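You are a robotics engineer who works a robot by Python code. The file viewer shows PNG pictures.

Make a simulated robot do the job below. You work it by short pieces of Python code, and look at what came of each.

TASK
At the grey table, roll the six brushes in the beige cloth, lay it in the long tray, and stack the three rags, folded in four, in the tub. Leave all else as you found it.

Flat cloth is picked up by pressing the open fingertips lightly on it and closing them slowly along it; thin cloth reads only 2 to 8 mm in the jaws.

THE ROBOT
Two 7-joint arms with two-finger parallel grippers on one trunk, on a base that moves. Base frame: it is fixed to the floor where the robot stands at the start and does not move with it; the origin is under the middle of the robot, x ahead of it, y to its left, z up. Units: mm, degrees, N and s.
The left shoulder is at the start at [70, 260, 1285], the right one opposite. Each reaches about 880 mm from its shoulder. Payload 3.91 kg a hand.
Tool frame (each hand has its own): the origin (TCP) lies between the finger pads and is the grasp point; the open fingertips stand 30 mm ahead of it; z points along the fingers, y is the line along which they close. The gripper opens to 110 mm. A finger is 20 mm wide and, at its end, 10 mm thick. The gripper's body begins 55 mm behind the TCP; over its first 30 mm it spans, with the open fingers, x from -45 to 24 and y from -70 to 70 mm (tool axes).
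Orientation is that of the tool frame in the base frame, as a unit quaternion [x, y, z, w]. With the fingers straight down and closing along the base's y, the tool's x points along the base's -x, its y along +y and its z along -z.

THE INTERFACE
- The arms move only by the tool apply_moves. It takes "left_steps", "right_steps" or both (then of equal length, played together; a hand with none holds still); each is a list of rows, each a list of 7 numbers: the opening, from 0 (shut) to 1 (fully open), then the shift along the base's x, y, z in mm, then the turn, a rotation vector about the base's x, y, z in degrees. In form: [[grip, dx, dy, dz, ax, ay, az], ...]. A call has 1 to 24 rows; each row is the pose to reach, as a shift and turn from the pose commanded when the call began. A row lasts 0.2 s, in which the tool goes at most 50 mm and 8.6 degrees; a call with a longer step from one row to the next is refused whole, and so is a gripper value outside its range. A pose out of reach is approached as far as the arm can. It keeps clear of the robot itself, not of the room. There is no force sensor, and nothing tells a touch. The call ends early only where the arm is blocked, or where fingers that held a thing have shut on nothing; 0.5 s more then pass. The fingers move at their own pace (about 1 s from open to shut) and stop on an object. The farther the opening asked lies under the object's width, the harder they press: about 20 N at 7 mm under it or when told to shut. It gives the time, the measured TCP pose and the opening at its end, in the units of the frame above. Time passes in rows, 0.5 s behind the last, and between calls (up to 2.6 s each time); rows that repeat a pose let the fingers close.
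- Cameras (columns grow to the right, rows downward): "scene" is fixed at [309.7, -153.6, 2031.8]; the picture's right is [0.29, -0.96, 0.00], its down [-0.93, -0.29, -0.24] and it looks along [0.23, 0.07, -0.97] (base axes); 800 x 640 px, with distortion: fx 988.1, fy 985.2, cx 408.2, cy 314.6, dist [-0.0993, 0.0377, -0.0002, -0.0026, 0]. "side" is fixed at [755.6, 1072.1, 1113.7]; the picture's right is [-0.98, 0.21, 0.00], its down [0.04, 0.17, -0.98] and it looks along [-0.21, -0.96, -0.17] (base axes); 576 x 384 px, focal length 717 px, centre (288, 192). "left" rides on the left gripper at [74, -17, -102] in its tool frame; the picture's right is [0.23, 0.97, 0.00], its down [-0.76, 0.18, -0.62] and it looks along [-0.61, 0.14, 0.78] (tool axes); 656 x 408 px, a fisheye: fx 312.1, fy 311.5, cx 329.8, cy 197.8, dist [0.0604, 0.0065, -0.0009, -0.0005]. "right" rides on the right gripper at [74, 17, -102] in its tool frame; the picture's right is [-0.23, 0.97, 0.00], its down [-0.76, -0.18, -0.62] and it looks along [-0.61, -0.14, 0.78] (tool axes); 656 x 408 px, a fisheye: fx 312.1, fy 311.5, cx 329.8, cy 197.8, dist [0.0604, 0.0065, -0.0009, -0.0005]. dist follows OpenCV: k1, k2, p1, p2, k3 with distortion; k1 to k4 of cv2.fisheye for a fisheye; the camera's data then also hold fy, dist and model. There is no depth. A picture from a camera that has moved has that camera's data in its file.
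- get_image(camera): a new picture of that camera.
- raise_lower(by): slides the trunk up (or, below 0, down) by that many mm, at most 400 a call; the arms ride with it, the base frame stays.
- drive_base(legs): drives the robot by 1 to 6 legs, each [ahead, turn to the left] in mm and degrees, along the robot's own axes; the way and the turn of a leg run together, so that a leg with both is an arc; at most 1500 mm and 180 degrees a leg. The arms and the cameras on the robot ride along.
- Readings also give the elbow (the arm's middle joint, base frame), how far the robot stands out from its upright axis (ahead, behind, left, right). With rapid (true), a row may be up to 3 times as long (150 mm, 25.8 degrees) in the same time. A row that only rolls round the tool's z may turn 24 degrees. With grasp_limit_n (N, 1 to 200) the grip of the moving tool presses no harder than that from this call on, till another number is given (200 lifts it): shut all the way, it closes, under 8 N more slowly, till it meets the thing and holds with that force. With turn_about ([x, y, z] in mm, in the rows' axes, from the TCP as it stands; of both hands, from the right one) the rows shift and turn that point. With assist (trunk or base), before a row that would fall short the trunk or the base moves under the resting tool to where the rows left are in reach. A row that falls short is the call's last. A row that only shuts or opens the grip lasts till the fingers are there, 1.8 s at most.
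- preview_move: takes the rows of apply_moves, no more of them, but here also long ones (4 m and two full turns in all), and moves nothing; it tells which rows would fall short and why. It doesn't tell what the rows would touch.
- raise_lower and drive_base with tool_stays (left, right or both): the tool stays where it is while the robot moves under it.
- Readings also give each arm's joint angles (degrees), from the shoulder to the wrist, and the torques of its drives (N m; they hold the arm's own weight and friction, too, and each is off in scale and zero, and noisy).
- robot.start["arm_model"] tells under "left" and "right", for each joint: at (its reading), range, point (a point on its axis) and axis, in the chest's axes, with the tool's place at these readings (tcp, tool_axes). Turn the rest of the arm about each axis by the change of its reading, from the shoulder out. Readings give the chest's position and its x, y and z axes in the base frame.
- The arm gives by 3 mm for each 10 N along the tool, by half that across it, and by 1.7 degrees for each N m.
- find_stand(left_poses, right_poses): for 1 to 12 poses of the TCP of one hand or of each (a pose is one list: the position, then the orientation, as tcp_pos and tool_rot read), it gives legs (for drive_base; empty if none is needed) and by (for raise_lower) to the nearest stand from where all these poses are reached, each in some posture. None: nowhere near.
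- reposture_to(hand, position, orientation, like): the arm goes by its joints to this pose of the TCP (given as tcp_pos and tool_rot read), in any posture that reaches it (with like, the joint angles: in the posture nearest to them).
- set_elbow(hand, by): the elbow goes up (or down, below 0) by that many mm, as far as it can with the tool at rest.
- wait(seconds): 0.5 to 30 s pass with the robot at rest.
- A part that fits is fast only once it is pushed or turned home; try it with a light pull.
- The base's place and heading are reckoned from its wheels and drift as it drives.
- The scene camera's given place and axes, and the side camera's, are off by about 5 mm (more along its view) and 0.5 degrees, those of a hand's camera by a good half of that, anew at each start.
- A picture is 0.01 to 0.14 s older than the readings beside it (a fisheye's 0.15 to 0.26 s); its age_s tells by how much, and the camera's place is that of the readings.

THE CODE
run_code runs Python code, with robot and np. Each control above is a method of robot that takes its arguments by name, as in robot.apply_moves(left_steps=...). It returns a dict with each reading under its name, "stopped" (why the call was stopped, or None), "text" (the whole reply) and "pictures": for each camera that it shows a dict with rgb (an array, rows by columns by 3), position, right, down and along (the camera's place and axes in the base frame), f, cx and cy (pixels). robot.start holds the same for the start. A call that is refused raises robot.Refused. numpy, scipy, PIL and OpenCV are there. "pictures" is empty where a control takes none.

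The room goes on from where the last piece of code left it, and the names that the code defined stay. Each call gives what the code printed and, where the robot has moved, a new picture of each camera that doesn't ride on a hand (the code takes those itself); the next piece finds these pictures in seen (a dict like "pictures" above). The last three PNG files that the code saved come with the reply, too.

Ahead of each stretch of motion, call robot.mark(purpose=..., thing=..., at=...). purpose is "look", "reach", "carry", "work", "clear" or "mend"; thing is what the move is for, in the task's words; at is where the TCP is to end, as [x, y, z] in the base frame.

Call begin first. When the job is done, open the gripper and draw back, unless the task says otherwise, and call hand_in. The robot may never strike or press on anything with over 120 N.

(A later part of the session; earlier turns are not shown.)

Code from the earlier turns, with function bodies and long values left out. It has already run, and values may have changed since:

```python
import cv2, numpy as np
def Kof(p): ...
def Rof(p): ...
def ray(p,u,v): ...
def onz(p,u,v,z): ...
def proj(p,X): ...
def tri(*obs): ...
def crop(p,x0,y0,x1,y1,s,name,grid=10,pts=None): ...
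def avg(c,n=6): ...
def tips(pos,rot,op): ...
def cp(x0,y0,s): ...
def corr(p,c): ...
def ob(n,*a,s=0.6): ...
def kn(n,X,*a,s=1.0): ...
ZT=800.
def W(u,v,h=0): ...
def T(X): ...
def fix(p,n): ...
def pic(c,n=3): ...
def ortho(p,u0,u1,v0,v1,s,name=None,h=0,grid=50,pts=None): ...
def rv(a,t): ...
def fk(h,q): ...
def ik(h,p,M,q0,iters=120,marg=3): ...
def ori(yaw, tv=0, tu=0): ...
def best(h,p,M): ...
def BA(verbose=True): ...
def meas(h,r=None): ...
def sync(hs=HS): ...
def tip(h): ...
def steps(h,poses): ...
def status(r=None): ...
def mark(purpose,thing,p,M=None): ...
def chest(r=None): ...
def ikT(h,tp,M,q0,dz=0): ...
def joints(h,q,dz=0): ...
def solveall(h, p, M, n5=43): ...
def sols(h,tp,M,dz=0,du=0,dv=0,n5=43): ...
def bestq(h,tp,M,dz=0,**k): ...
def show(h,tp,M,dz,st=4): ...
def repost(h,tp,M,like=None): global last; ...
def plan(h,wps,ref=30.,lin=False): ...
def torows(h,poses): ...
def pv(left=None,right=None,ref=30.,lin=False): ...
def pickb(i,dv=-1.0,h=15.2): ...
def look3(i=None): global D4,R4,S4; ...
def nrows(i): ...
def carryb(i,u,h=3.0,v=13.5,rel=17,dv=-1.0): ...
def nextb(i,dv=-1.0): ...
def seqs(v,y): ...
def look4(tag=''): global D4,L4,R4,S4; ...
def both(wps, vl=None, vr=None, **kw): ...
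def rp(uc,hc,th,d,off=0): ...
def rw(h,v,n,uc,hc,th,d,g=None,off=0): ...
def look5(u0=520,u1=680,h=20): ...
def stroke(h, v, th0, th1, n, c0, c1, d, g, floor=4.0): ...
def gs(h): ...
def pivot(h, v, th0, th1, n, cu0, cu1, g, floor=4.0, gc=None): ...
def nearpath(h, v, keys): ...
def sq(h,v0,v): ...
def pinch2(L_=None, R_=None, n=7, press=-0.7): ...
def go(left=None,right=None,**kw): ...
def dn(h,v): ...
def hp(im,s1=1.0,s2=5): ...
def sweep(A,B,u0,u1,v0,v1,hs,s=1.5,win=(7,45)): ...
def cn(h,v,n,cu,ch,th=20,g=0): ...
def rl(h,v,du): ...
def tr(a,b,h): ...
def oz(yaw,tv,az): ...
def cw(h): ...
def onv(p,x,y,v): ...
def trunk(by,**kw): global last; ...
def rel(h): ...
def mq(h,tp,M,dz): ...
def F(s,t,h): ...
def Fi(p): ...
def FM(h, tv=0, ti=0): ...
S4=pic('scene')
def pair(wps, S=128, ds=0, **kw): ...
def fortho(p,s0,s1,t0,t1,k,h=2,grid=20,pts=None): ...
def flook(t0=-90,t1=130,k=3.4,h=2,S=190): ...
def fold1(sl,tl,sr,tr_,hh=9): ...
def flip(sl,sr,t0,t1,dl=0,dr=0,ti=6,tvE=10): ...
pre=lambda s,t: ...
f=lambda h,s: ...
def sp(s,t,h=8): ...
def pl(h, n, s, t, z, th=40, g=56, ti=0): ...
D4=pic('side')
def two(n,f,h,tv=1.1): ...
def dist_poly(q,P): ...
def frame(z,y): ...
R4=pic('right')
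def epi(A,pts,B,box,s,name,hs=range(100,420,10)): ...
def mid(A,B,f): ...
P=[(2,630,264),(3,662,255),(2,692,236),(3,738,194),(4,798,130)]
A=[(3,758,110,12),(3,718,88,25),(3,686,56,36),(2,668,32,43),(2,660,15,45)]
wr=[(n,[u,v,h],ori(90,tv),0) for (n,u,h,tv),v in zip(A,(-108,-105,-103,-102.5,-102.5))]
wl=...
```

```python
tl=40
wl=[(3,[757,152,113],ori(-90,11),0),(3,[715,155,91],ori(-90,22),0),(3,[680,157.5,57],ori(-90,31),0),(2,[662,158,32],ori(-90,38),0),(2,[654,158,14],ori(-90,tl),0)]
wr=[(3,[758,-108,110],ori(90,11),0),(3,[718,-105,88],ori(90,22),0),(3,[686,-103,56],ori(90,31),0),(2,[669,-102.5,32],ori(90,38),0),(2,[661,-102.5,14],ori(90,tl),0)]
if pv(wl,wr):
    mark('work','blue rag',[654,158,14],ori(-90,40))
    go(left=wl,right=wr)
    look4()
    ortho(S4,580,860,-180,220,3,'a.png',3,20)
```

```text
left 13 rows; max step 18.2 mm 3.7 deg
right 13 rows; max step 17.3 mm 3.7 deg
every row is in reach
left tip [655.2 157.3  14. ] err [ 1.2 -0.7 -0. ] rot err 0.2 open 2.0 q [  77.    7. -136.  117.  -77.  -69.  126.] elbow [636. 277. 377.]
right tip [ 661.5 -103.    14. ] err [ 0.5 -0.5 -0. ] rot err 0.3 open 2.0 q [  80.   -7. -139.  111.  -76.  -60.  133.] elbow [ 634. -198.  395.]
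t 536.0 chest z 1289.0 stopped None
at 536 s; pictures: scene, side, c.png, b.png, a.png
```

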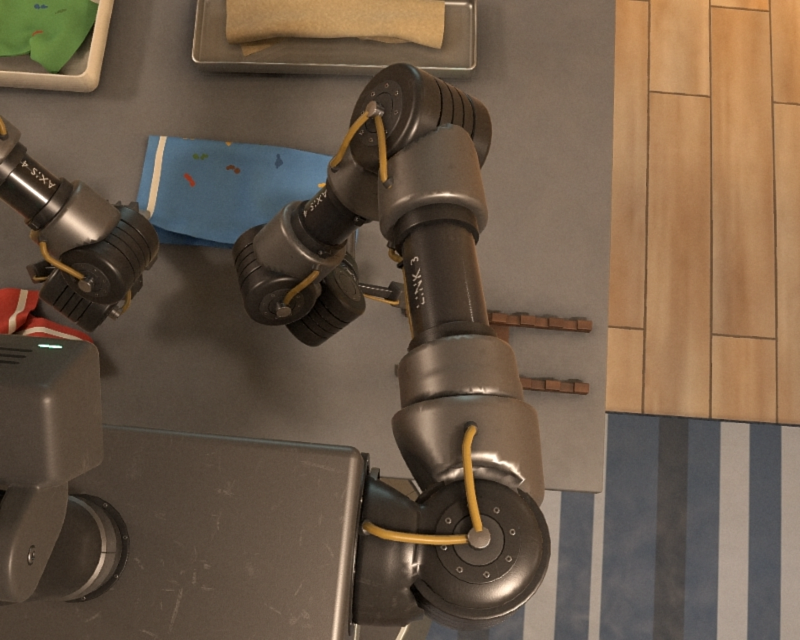

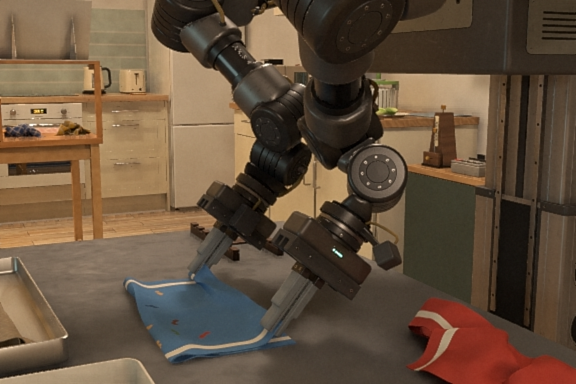

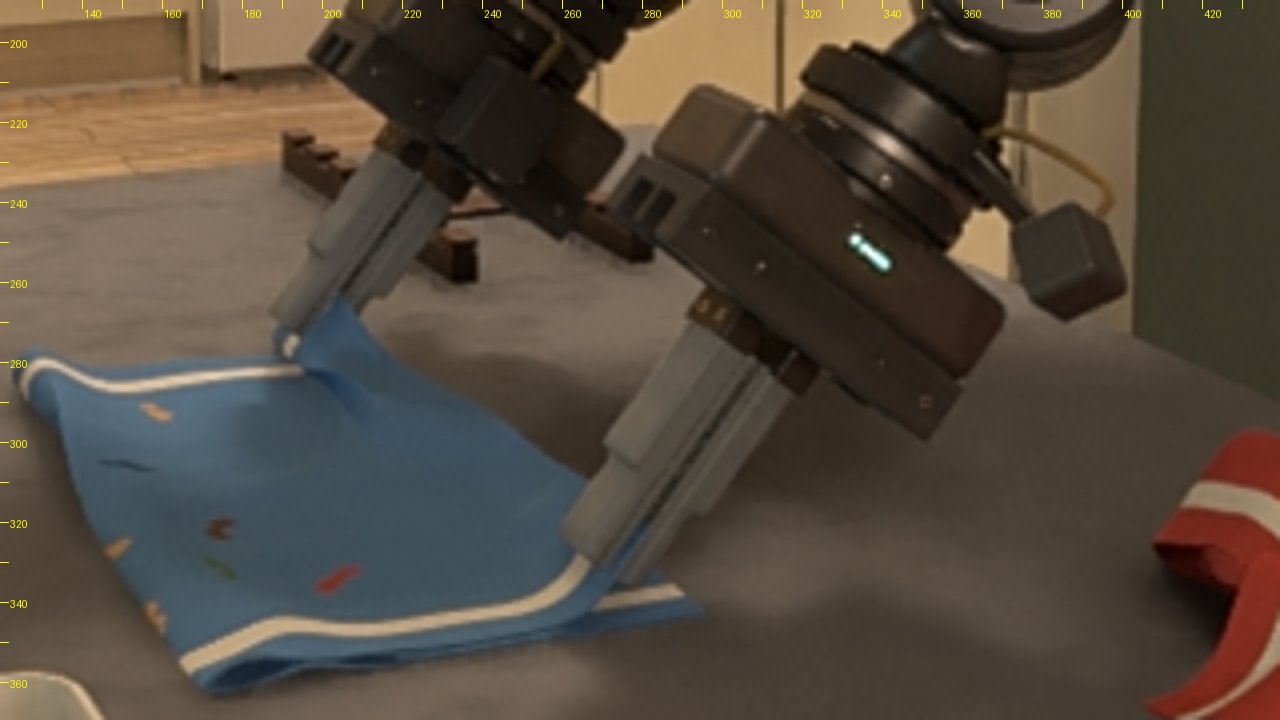

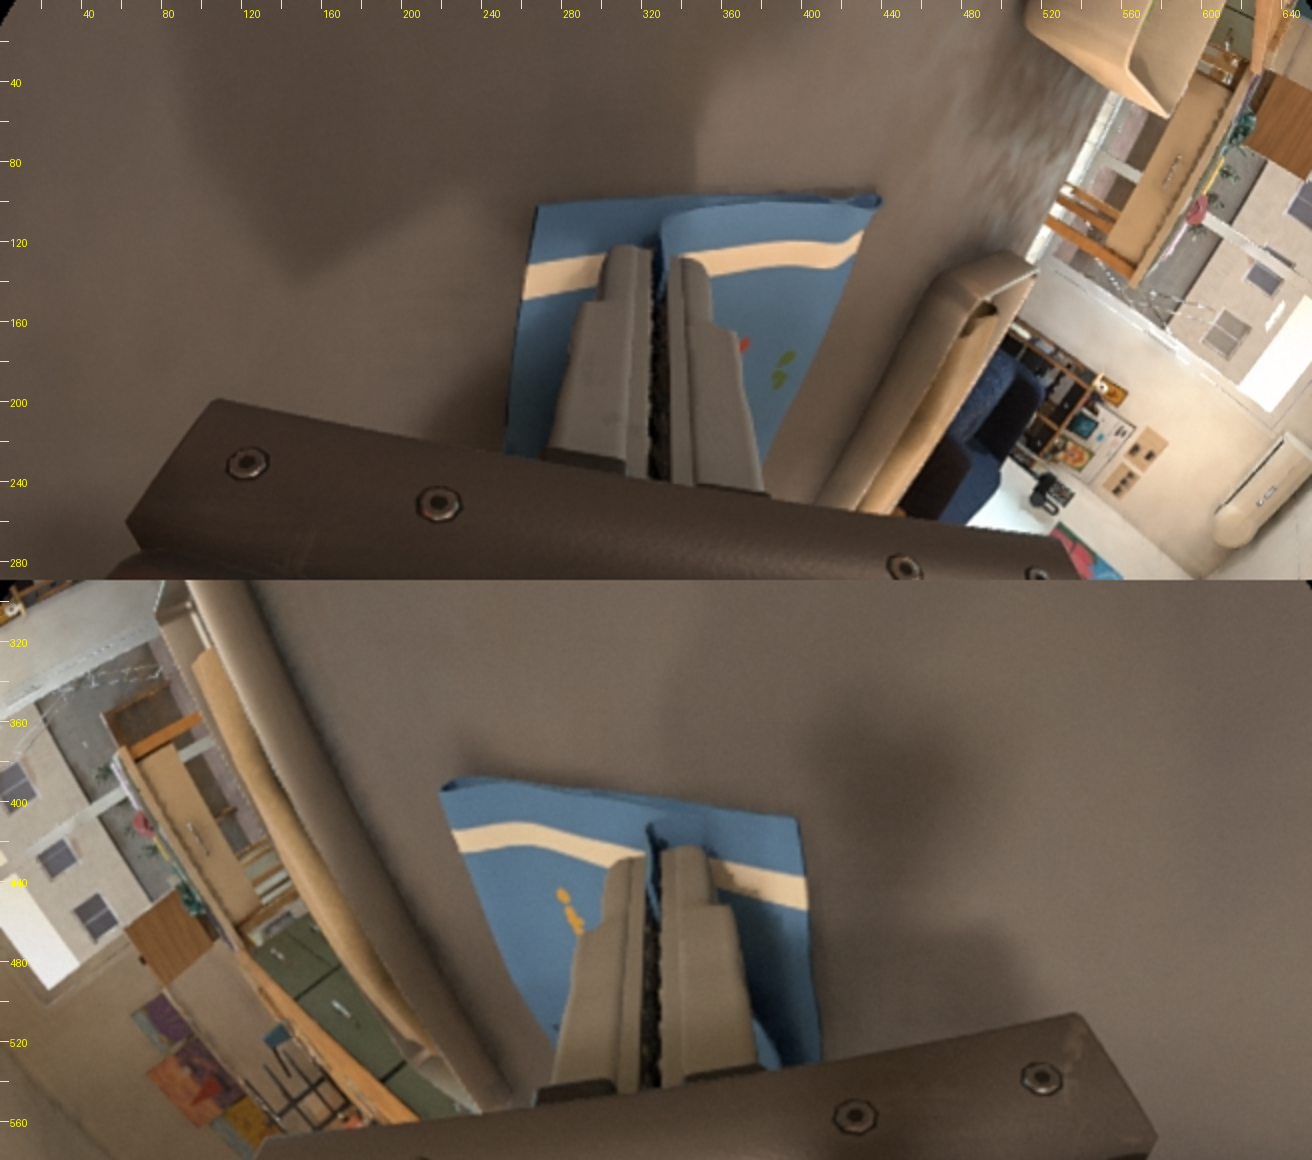

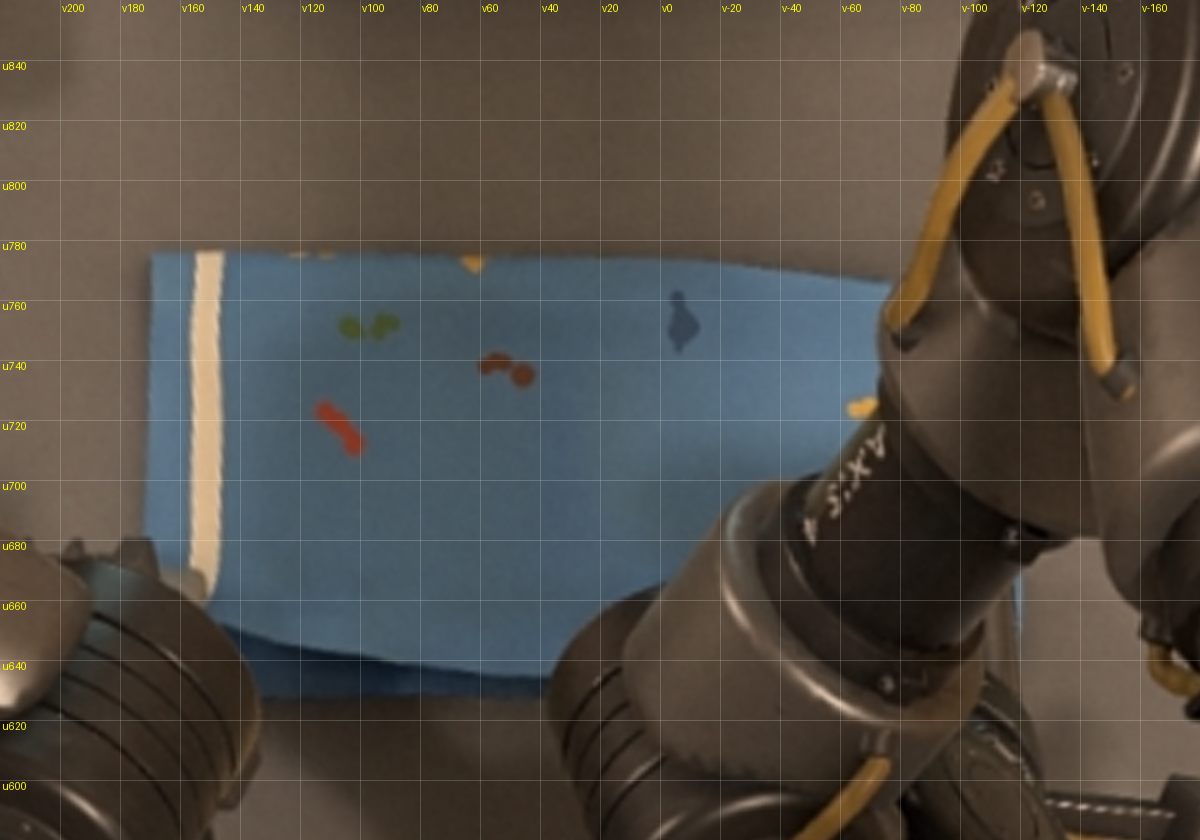

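```python
ortho(R4,600,820,-160,-20,5,'a.png',4,20)
crop(D4,110,250,230,310,10,'b.png')
for nm,a in [('fold R edge',((R4,221,104),(D4,123,283))),('RB',((R4,398,119),)),]:
    if len(a)>1:
        X,e=tri(*a); print(nm,np.round(T(X),1),e)
    else: print(nm,np.round(T(onz(*a[0],ZT+1)),1))
crop(R4,200,80,420,260,5,'c.png')
```

```text
fold R edge [ 764.2 -120.5    7.1] [0.5 0.5]
RB [ 628.6 -119.4    1. ]
at 536 s; pictures: a.png, b.png, c.png
```

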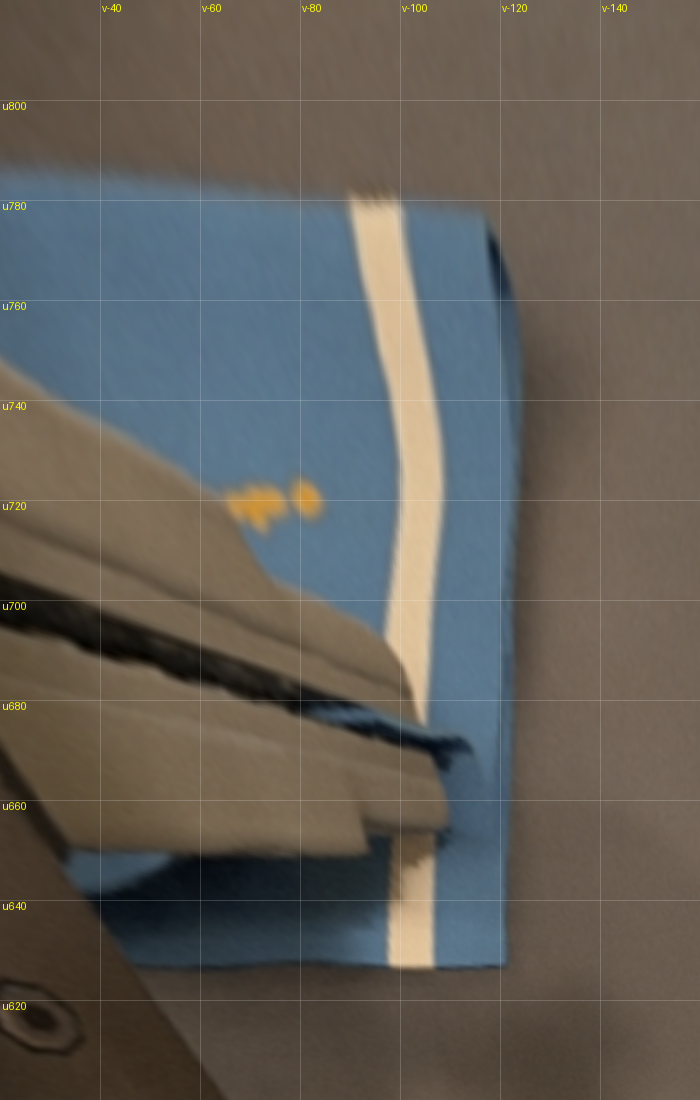

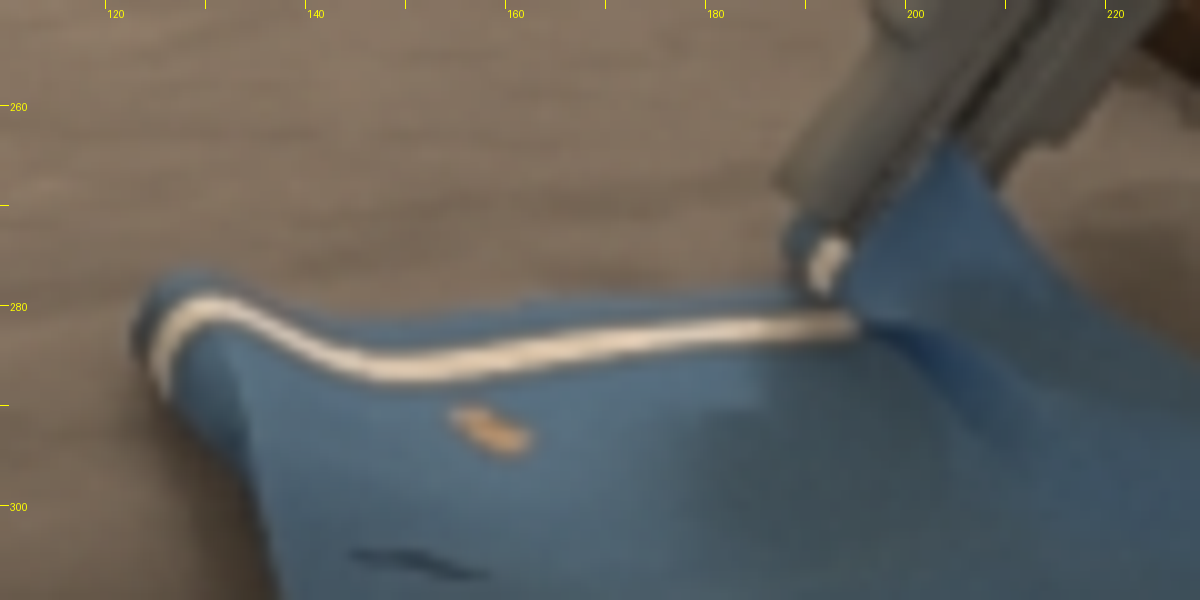

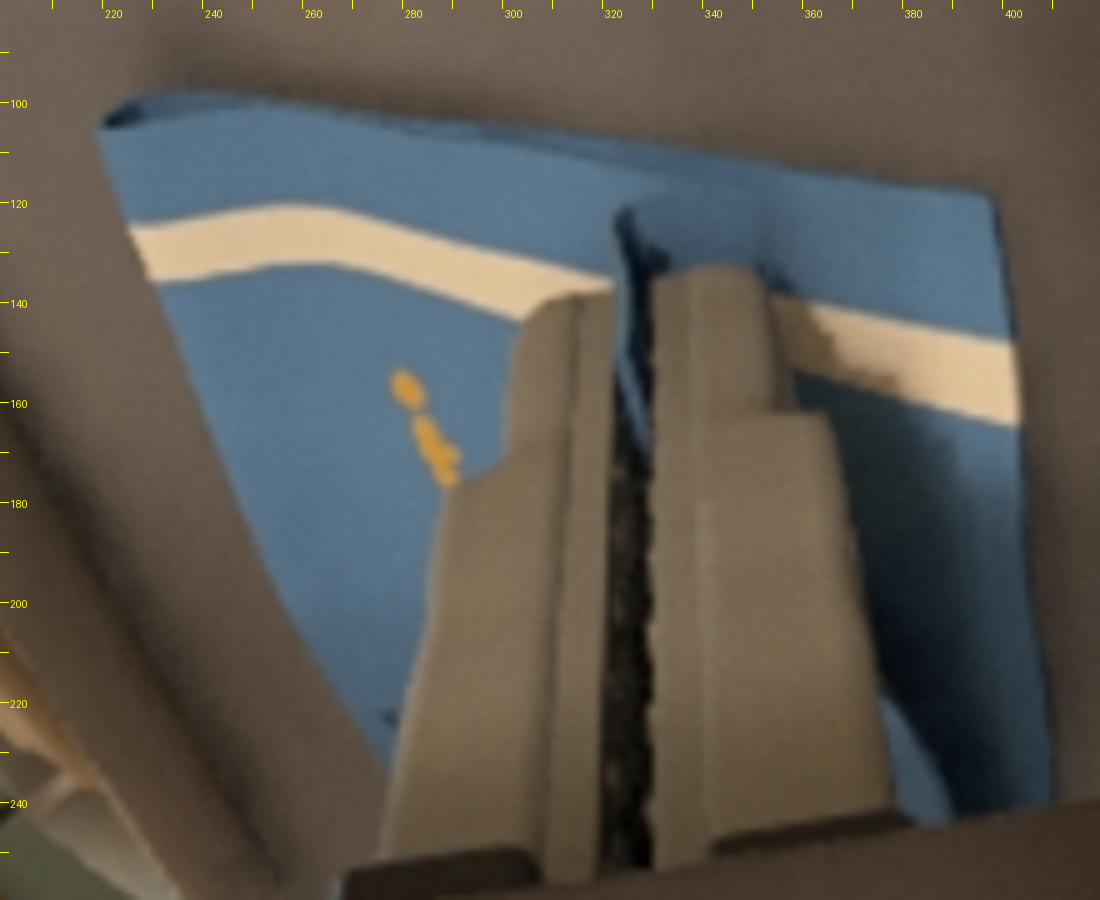

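```python
wl=[(2,[651,158,15],ori(-90,40),0),(2,[651,158,15],ori(-90,40),14),(3,[630,158,36],ori(-90,36),14),(8,[660,175,110],ori(-135,0),60)]
wr=[(2,[645,-102.5,15],ori(90,38),0),(2,[645,-102.5,15],ori(90,38),14),(3,[621,-102.5,38],ori(90,32),14),(8,[680,-215,125],ori(90,0),14)]
if pv(wl,wr):
    mark('clear','blue rag',[660,175,110],ori(-135))
    go(left=wl,right=wr)
    look4()
    ortho(S4,580,860,-180,220,3,'a.png',3,20)
```

```text
left 15 rows; max step 16.5 mm 7.1 deg
right 15 rows; max step 32.7 mm 4.0 deg
every row is in reach
left tip [661.  174.6 110. ] err [ 1.  -0.4  0. ] rot err 0.5 open 60.1 q [  97.   23. -121.  111.  -61.   -4.   41.] elbow [630. 377. 515.]
right tip [ 681.  -216.4  123.5] err [ 1.  -1.4 -1.5] rot err 0.2 open 14.0 q [  99.   27. -122.  110.  -61.   -1.   80.] elbow [ 619. -414.  526.]
t 540.8 chest z 1293.3 stopped None
at 541 s; pictures: scene, side, c.png, b.png, a.png
```

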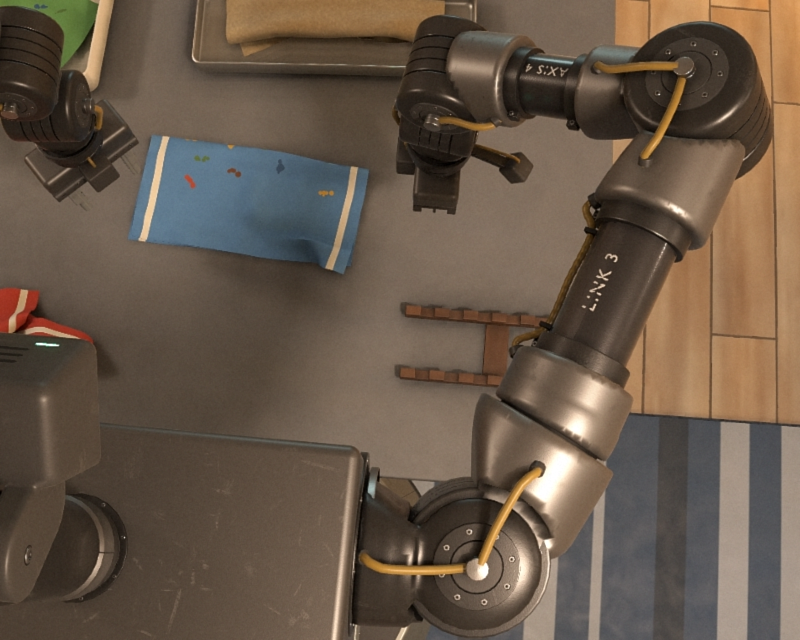

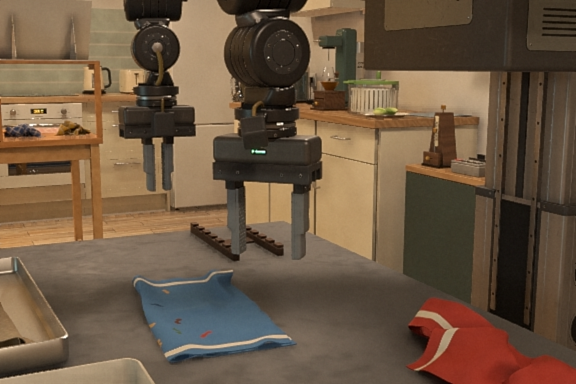

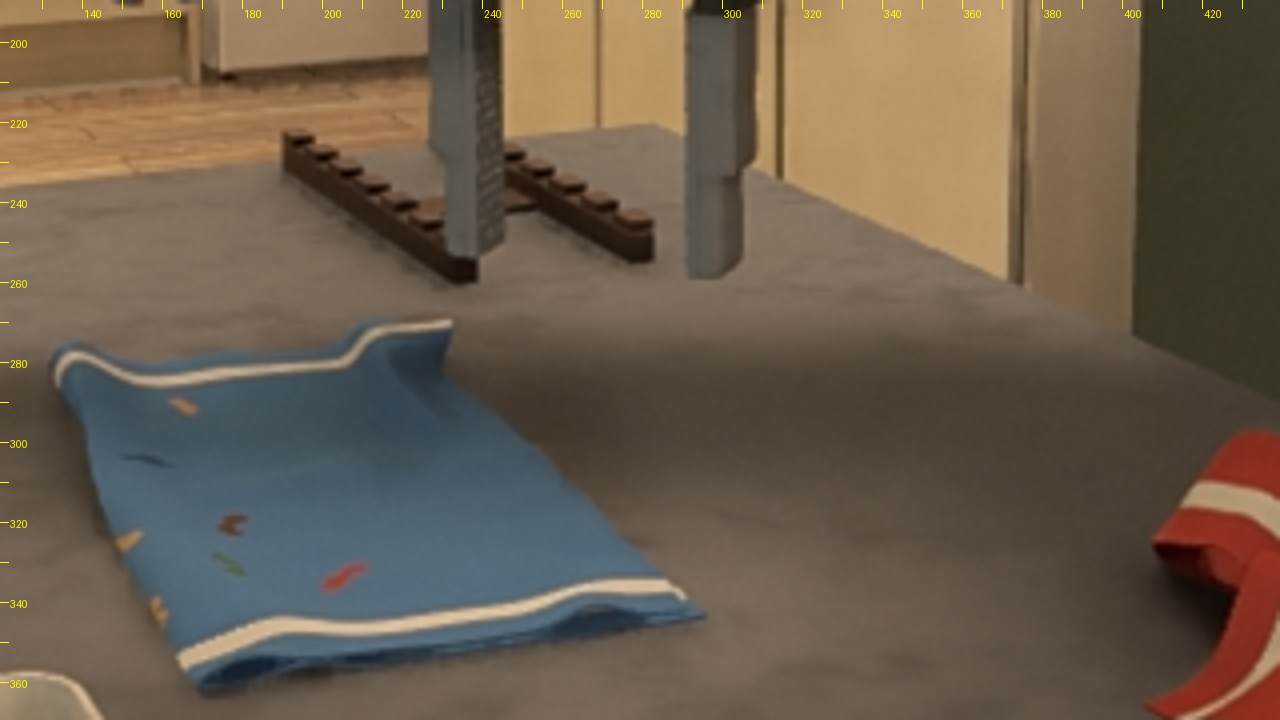

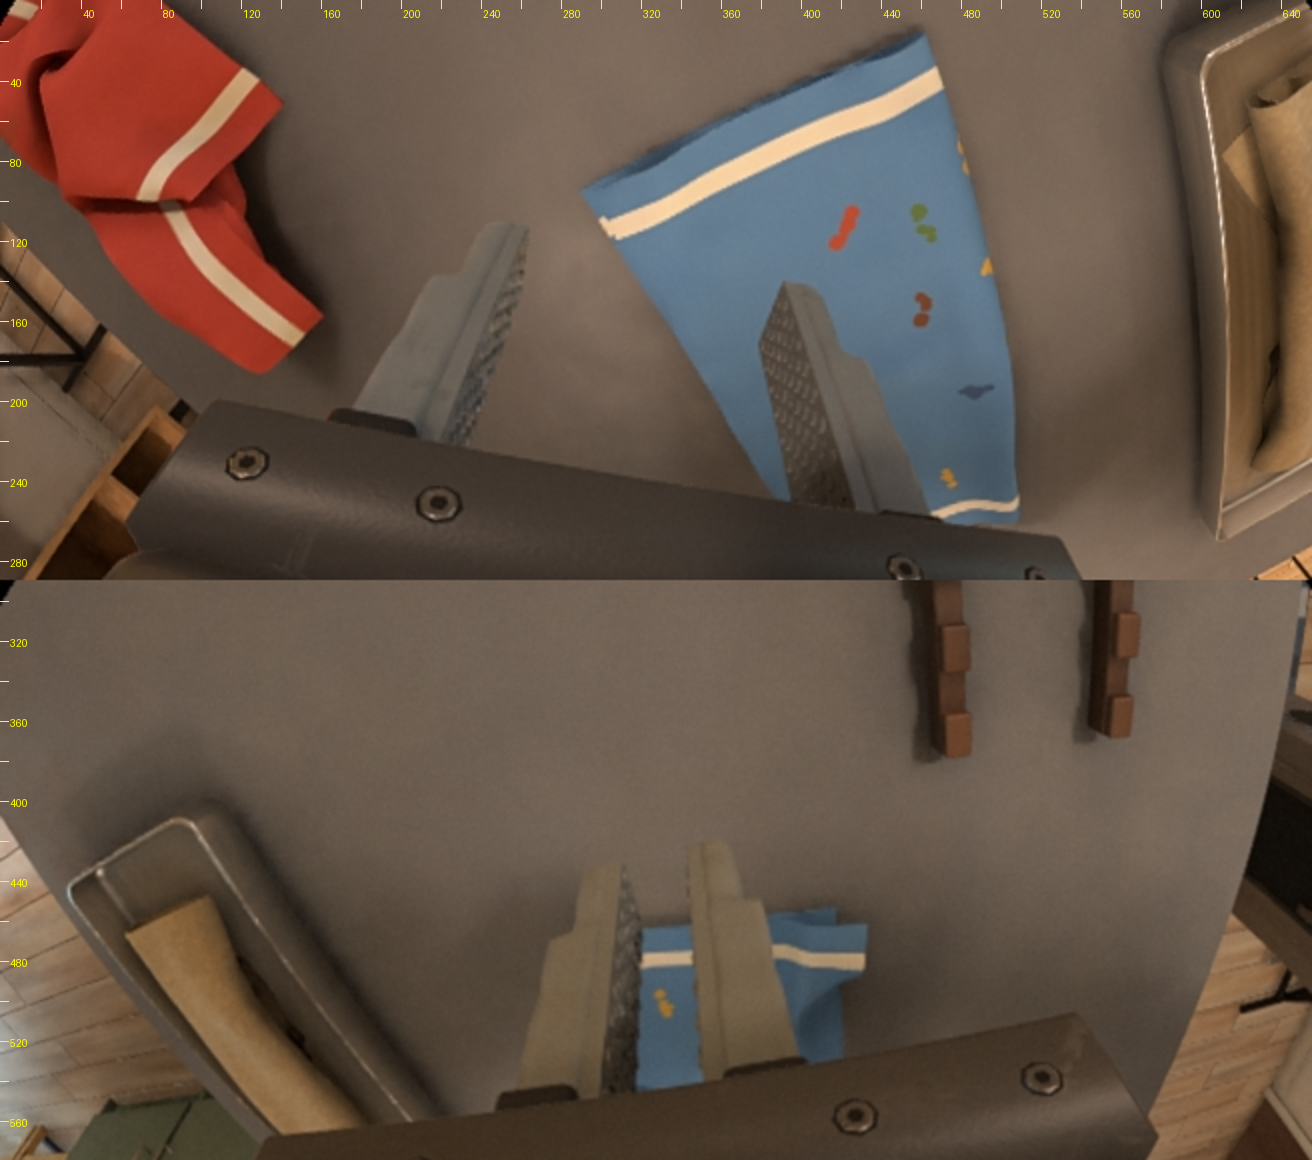

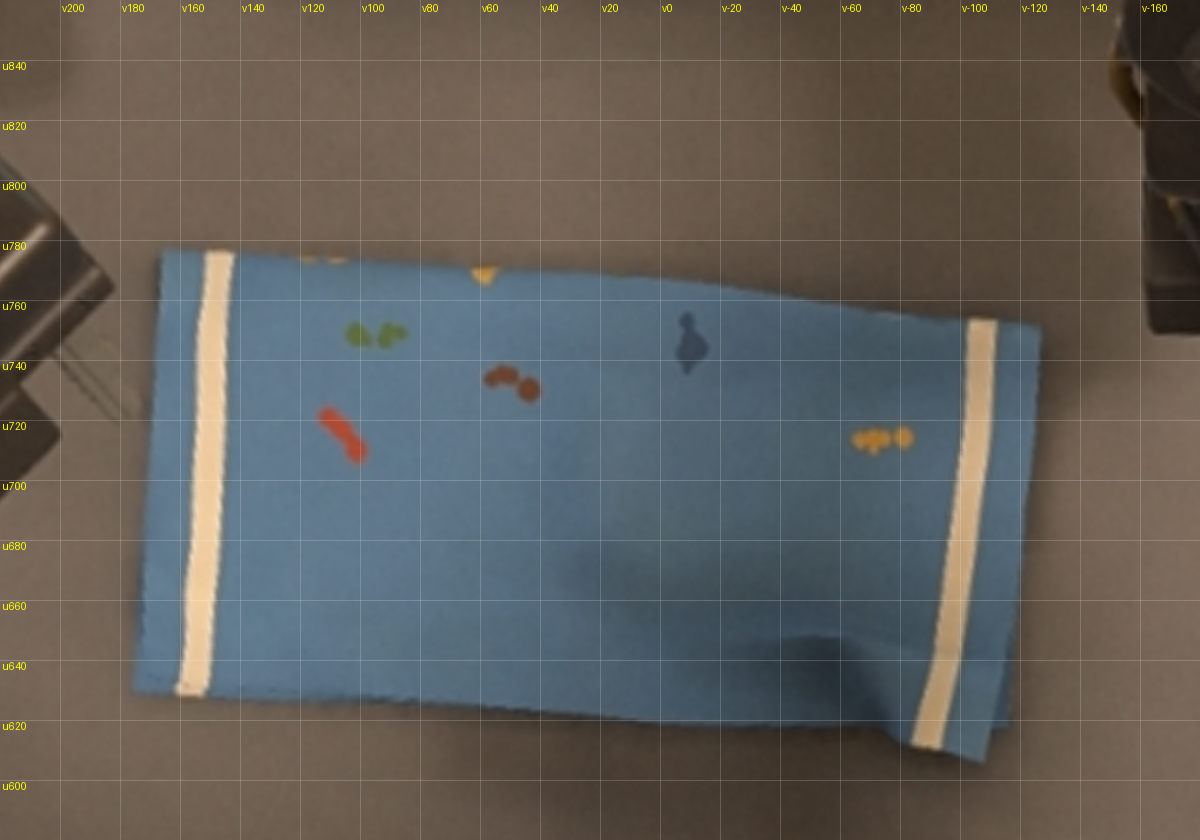

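```python
Mf=ori(-183.7); c=[695.2,25.3]
wl=[(6,[c[0],c[1]+8,40],Mf,76),(2,[c[0],c[1],10],Mf,76),(2,[c[0],c[1],0.4],Mf,76),(1,)]
if pv(wl,None):
    mark('reach','blue rag',[c[0],c[1],0.4],Mf)
    go(left=wl)
    L4=pic('left')
    ortho(L4,600,800,-100,150,4,'a.png',3,20)
```

```text
left 11 rows; max step 38.8 mm 8.1 deg
every row is in reach
left tip [695.9  24.2   2.2] err [ 0.7 -1.1  1.8] rot err 0.5 open 76.0 q [  86.   -4. -129.   79.  -51.    3.   -8.] elbow [644. 201. 438.]
right tip [ 680.5 -216.5  123.8] err [ 0.5 -1.5 -1.2] rot err 0.3 open 14.0 q [  99.   27. -122.  110.  -61.   -1.   80.] elbow [ 619. -414.  526.]
t 543.2 chest z 1292.5 stopped None
at 543 s; pictures: scene, side, a.png
```

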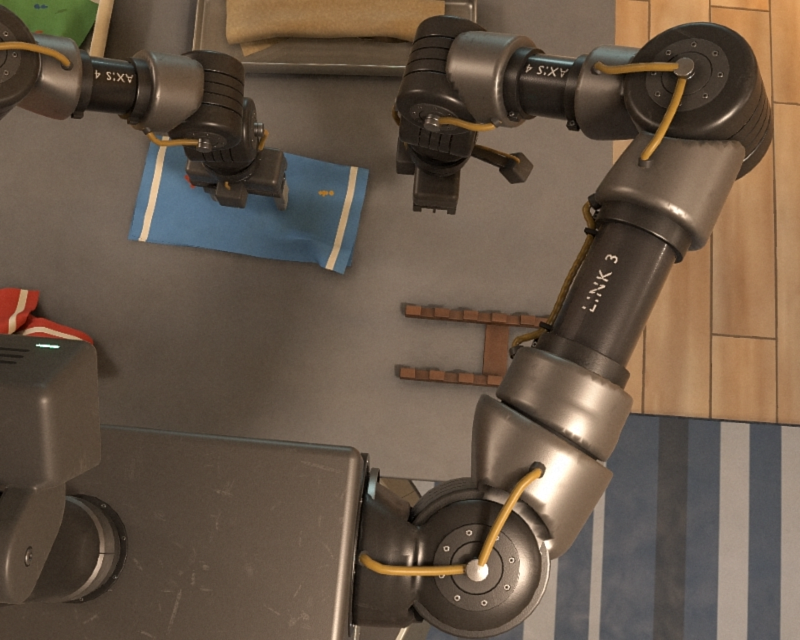

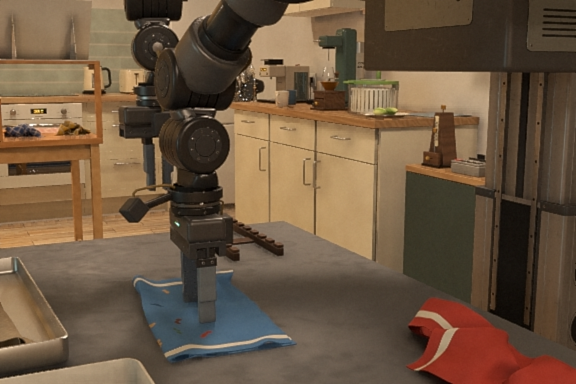

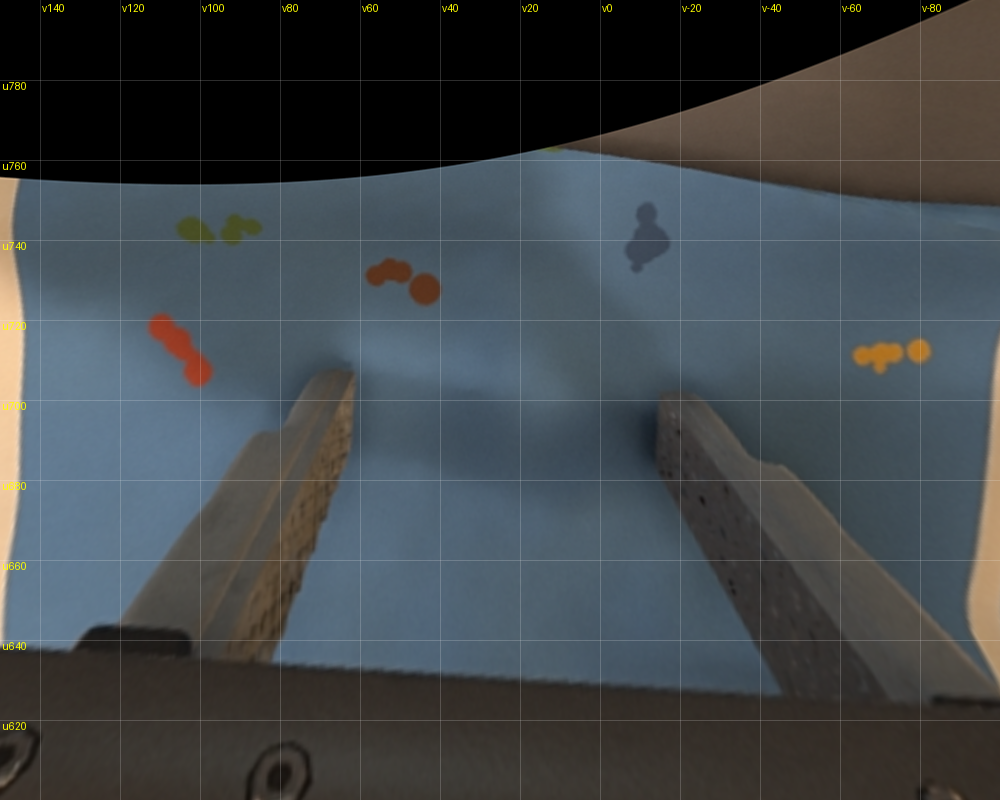

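```python
mark('work','blue rag',[c[0],c[1],4],Mf)
go(left=[(7,[c[0],c[1],0.4],Mf,10),(2,[c[0],c[1],2.5],Mf,0),(2,[c[0],c[1],4],Mf,0)])
look4()
crop(L4,150,0,520,260,3,'a.png')
```

```text
left tip [696.   25.1   3.5] err [ 0.8 -0.2 -0.5] rot err 0.3 open 12.9 q [  86.   -4. -129.   80.  -52.    2.   -7.] elbow [644. 201. 439.]
right tip [ 681.  -216.7  123.5] err [ 1.  -1.7 -1.5] rot err 0.2 open 14.0 q [  99.   27. -122.  110.  -61.   -1.   80.] elbow [ 619. -414.  526.]
t 547.0 chest z 1292.3 stopped None
at 547 s; pictures: scene, side, c.png, b.png, a.png
```

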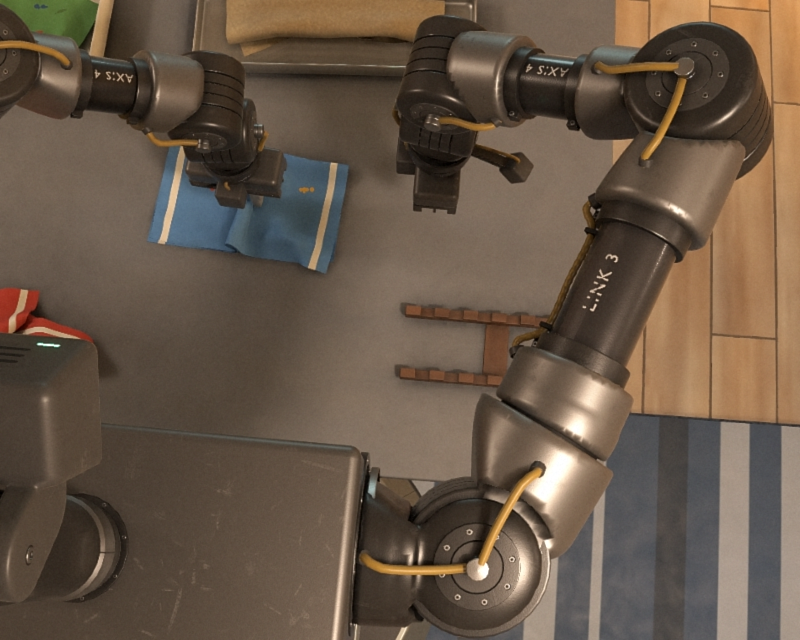

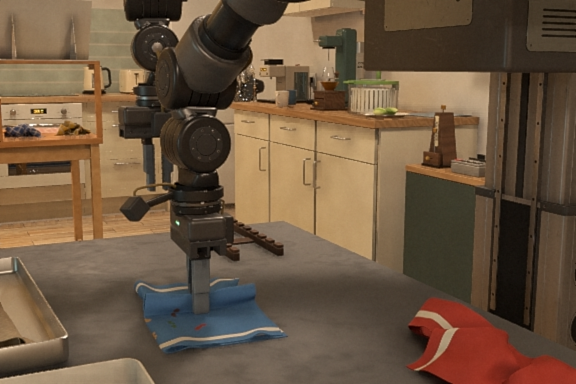

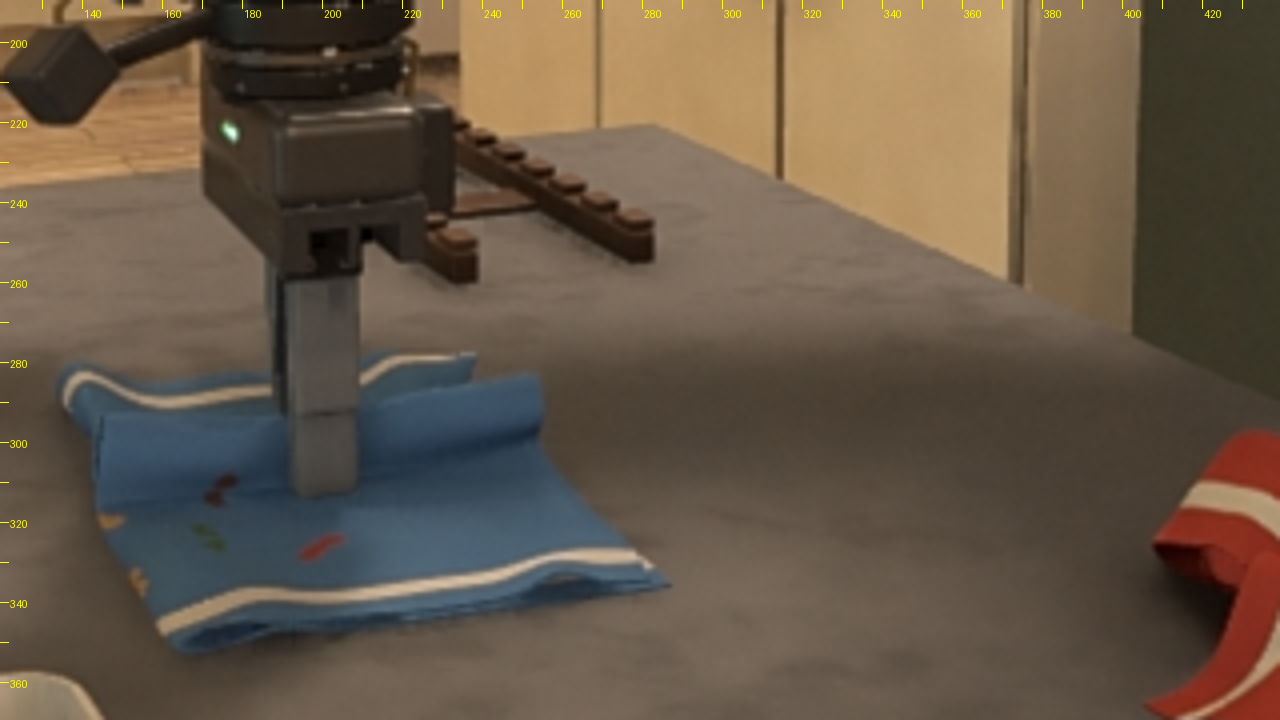

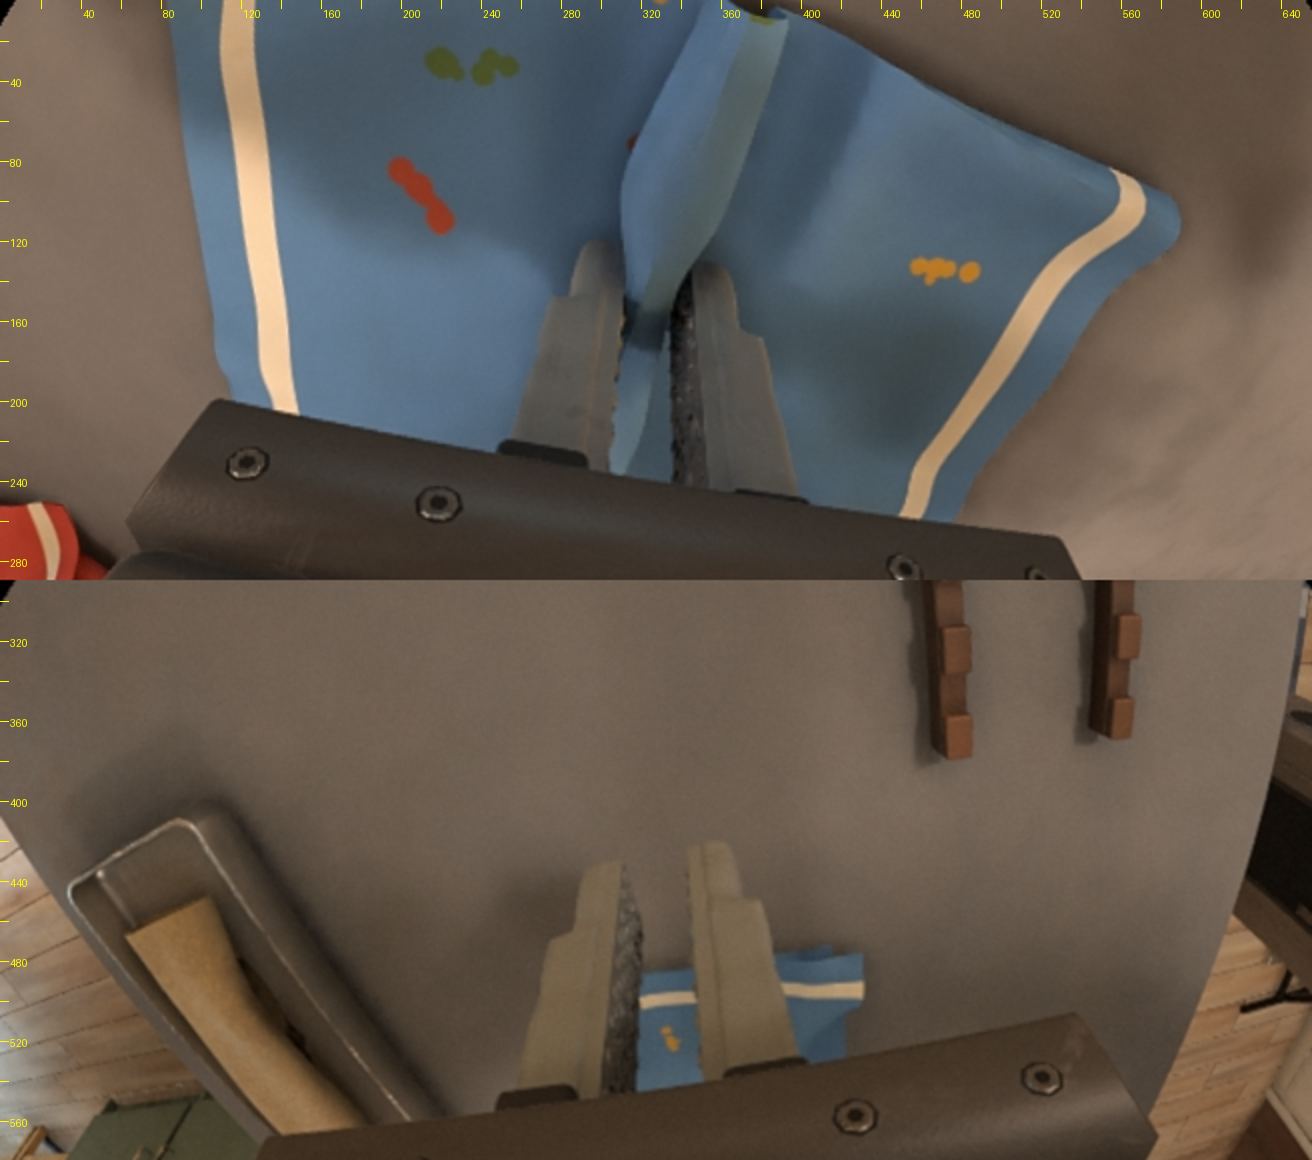

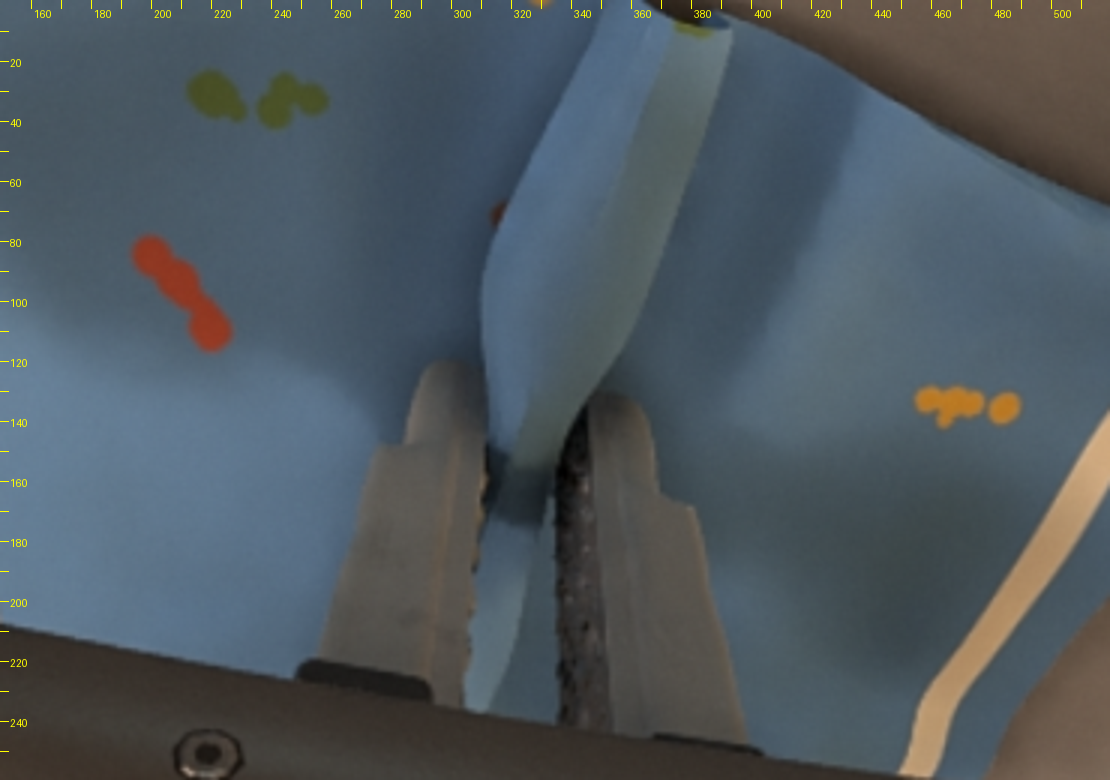

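```python
c2=[695.6,31.3]
go(left=[(1,[c[0],c[1]+1,5],Mf,15),(2,[c2[0],c2[1],5],Mf,25),(2,[c2[0],c2[1],0.4],Mf,25),(4,[c2[0],c2[1]-3,0.4],Mf,4),(1,[c2[0],c2[1]-4,2.5],Mf,0),(2,[c2[0],c2[1]-4,4],Mf,0)])
look4()
crop(L4,150,0,520,260,3,'a.png')
```

```text
left tip [696.9  26.4   3.8] err [ 1.3 -0.9 -0.2] rot err 0.4 open 3.9 q [  86.   -4. -129.   79.  -52.    3.   -8.] elbow [645. 203. 439.]
right tip [ 681.  -216.6  123.5] err [ 1.  -1.6 -1.5] rot err 0.2 open 14.0 q [  99.   27. -122.  110.  -61.   -1.   80.] elbow [ 619. -414.  526.]
t 550.3 chest z 1292.3 stopped None
at 550 s; pictures: scene, side, c.png, b.png, a.png
```

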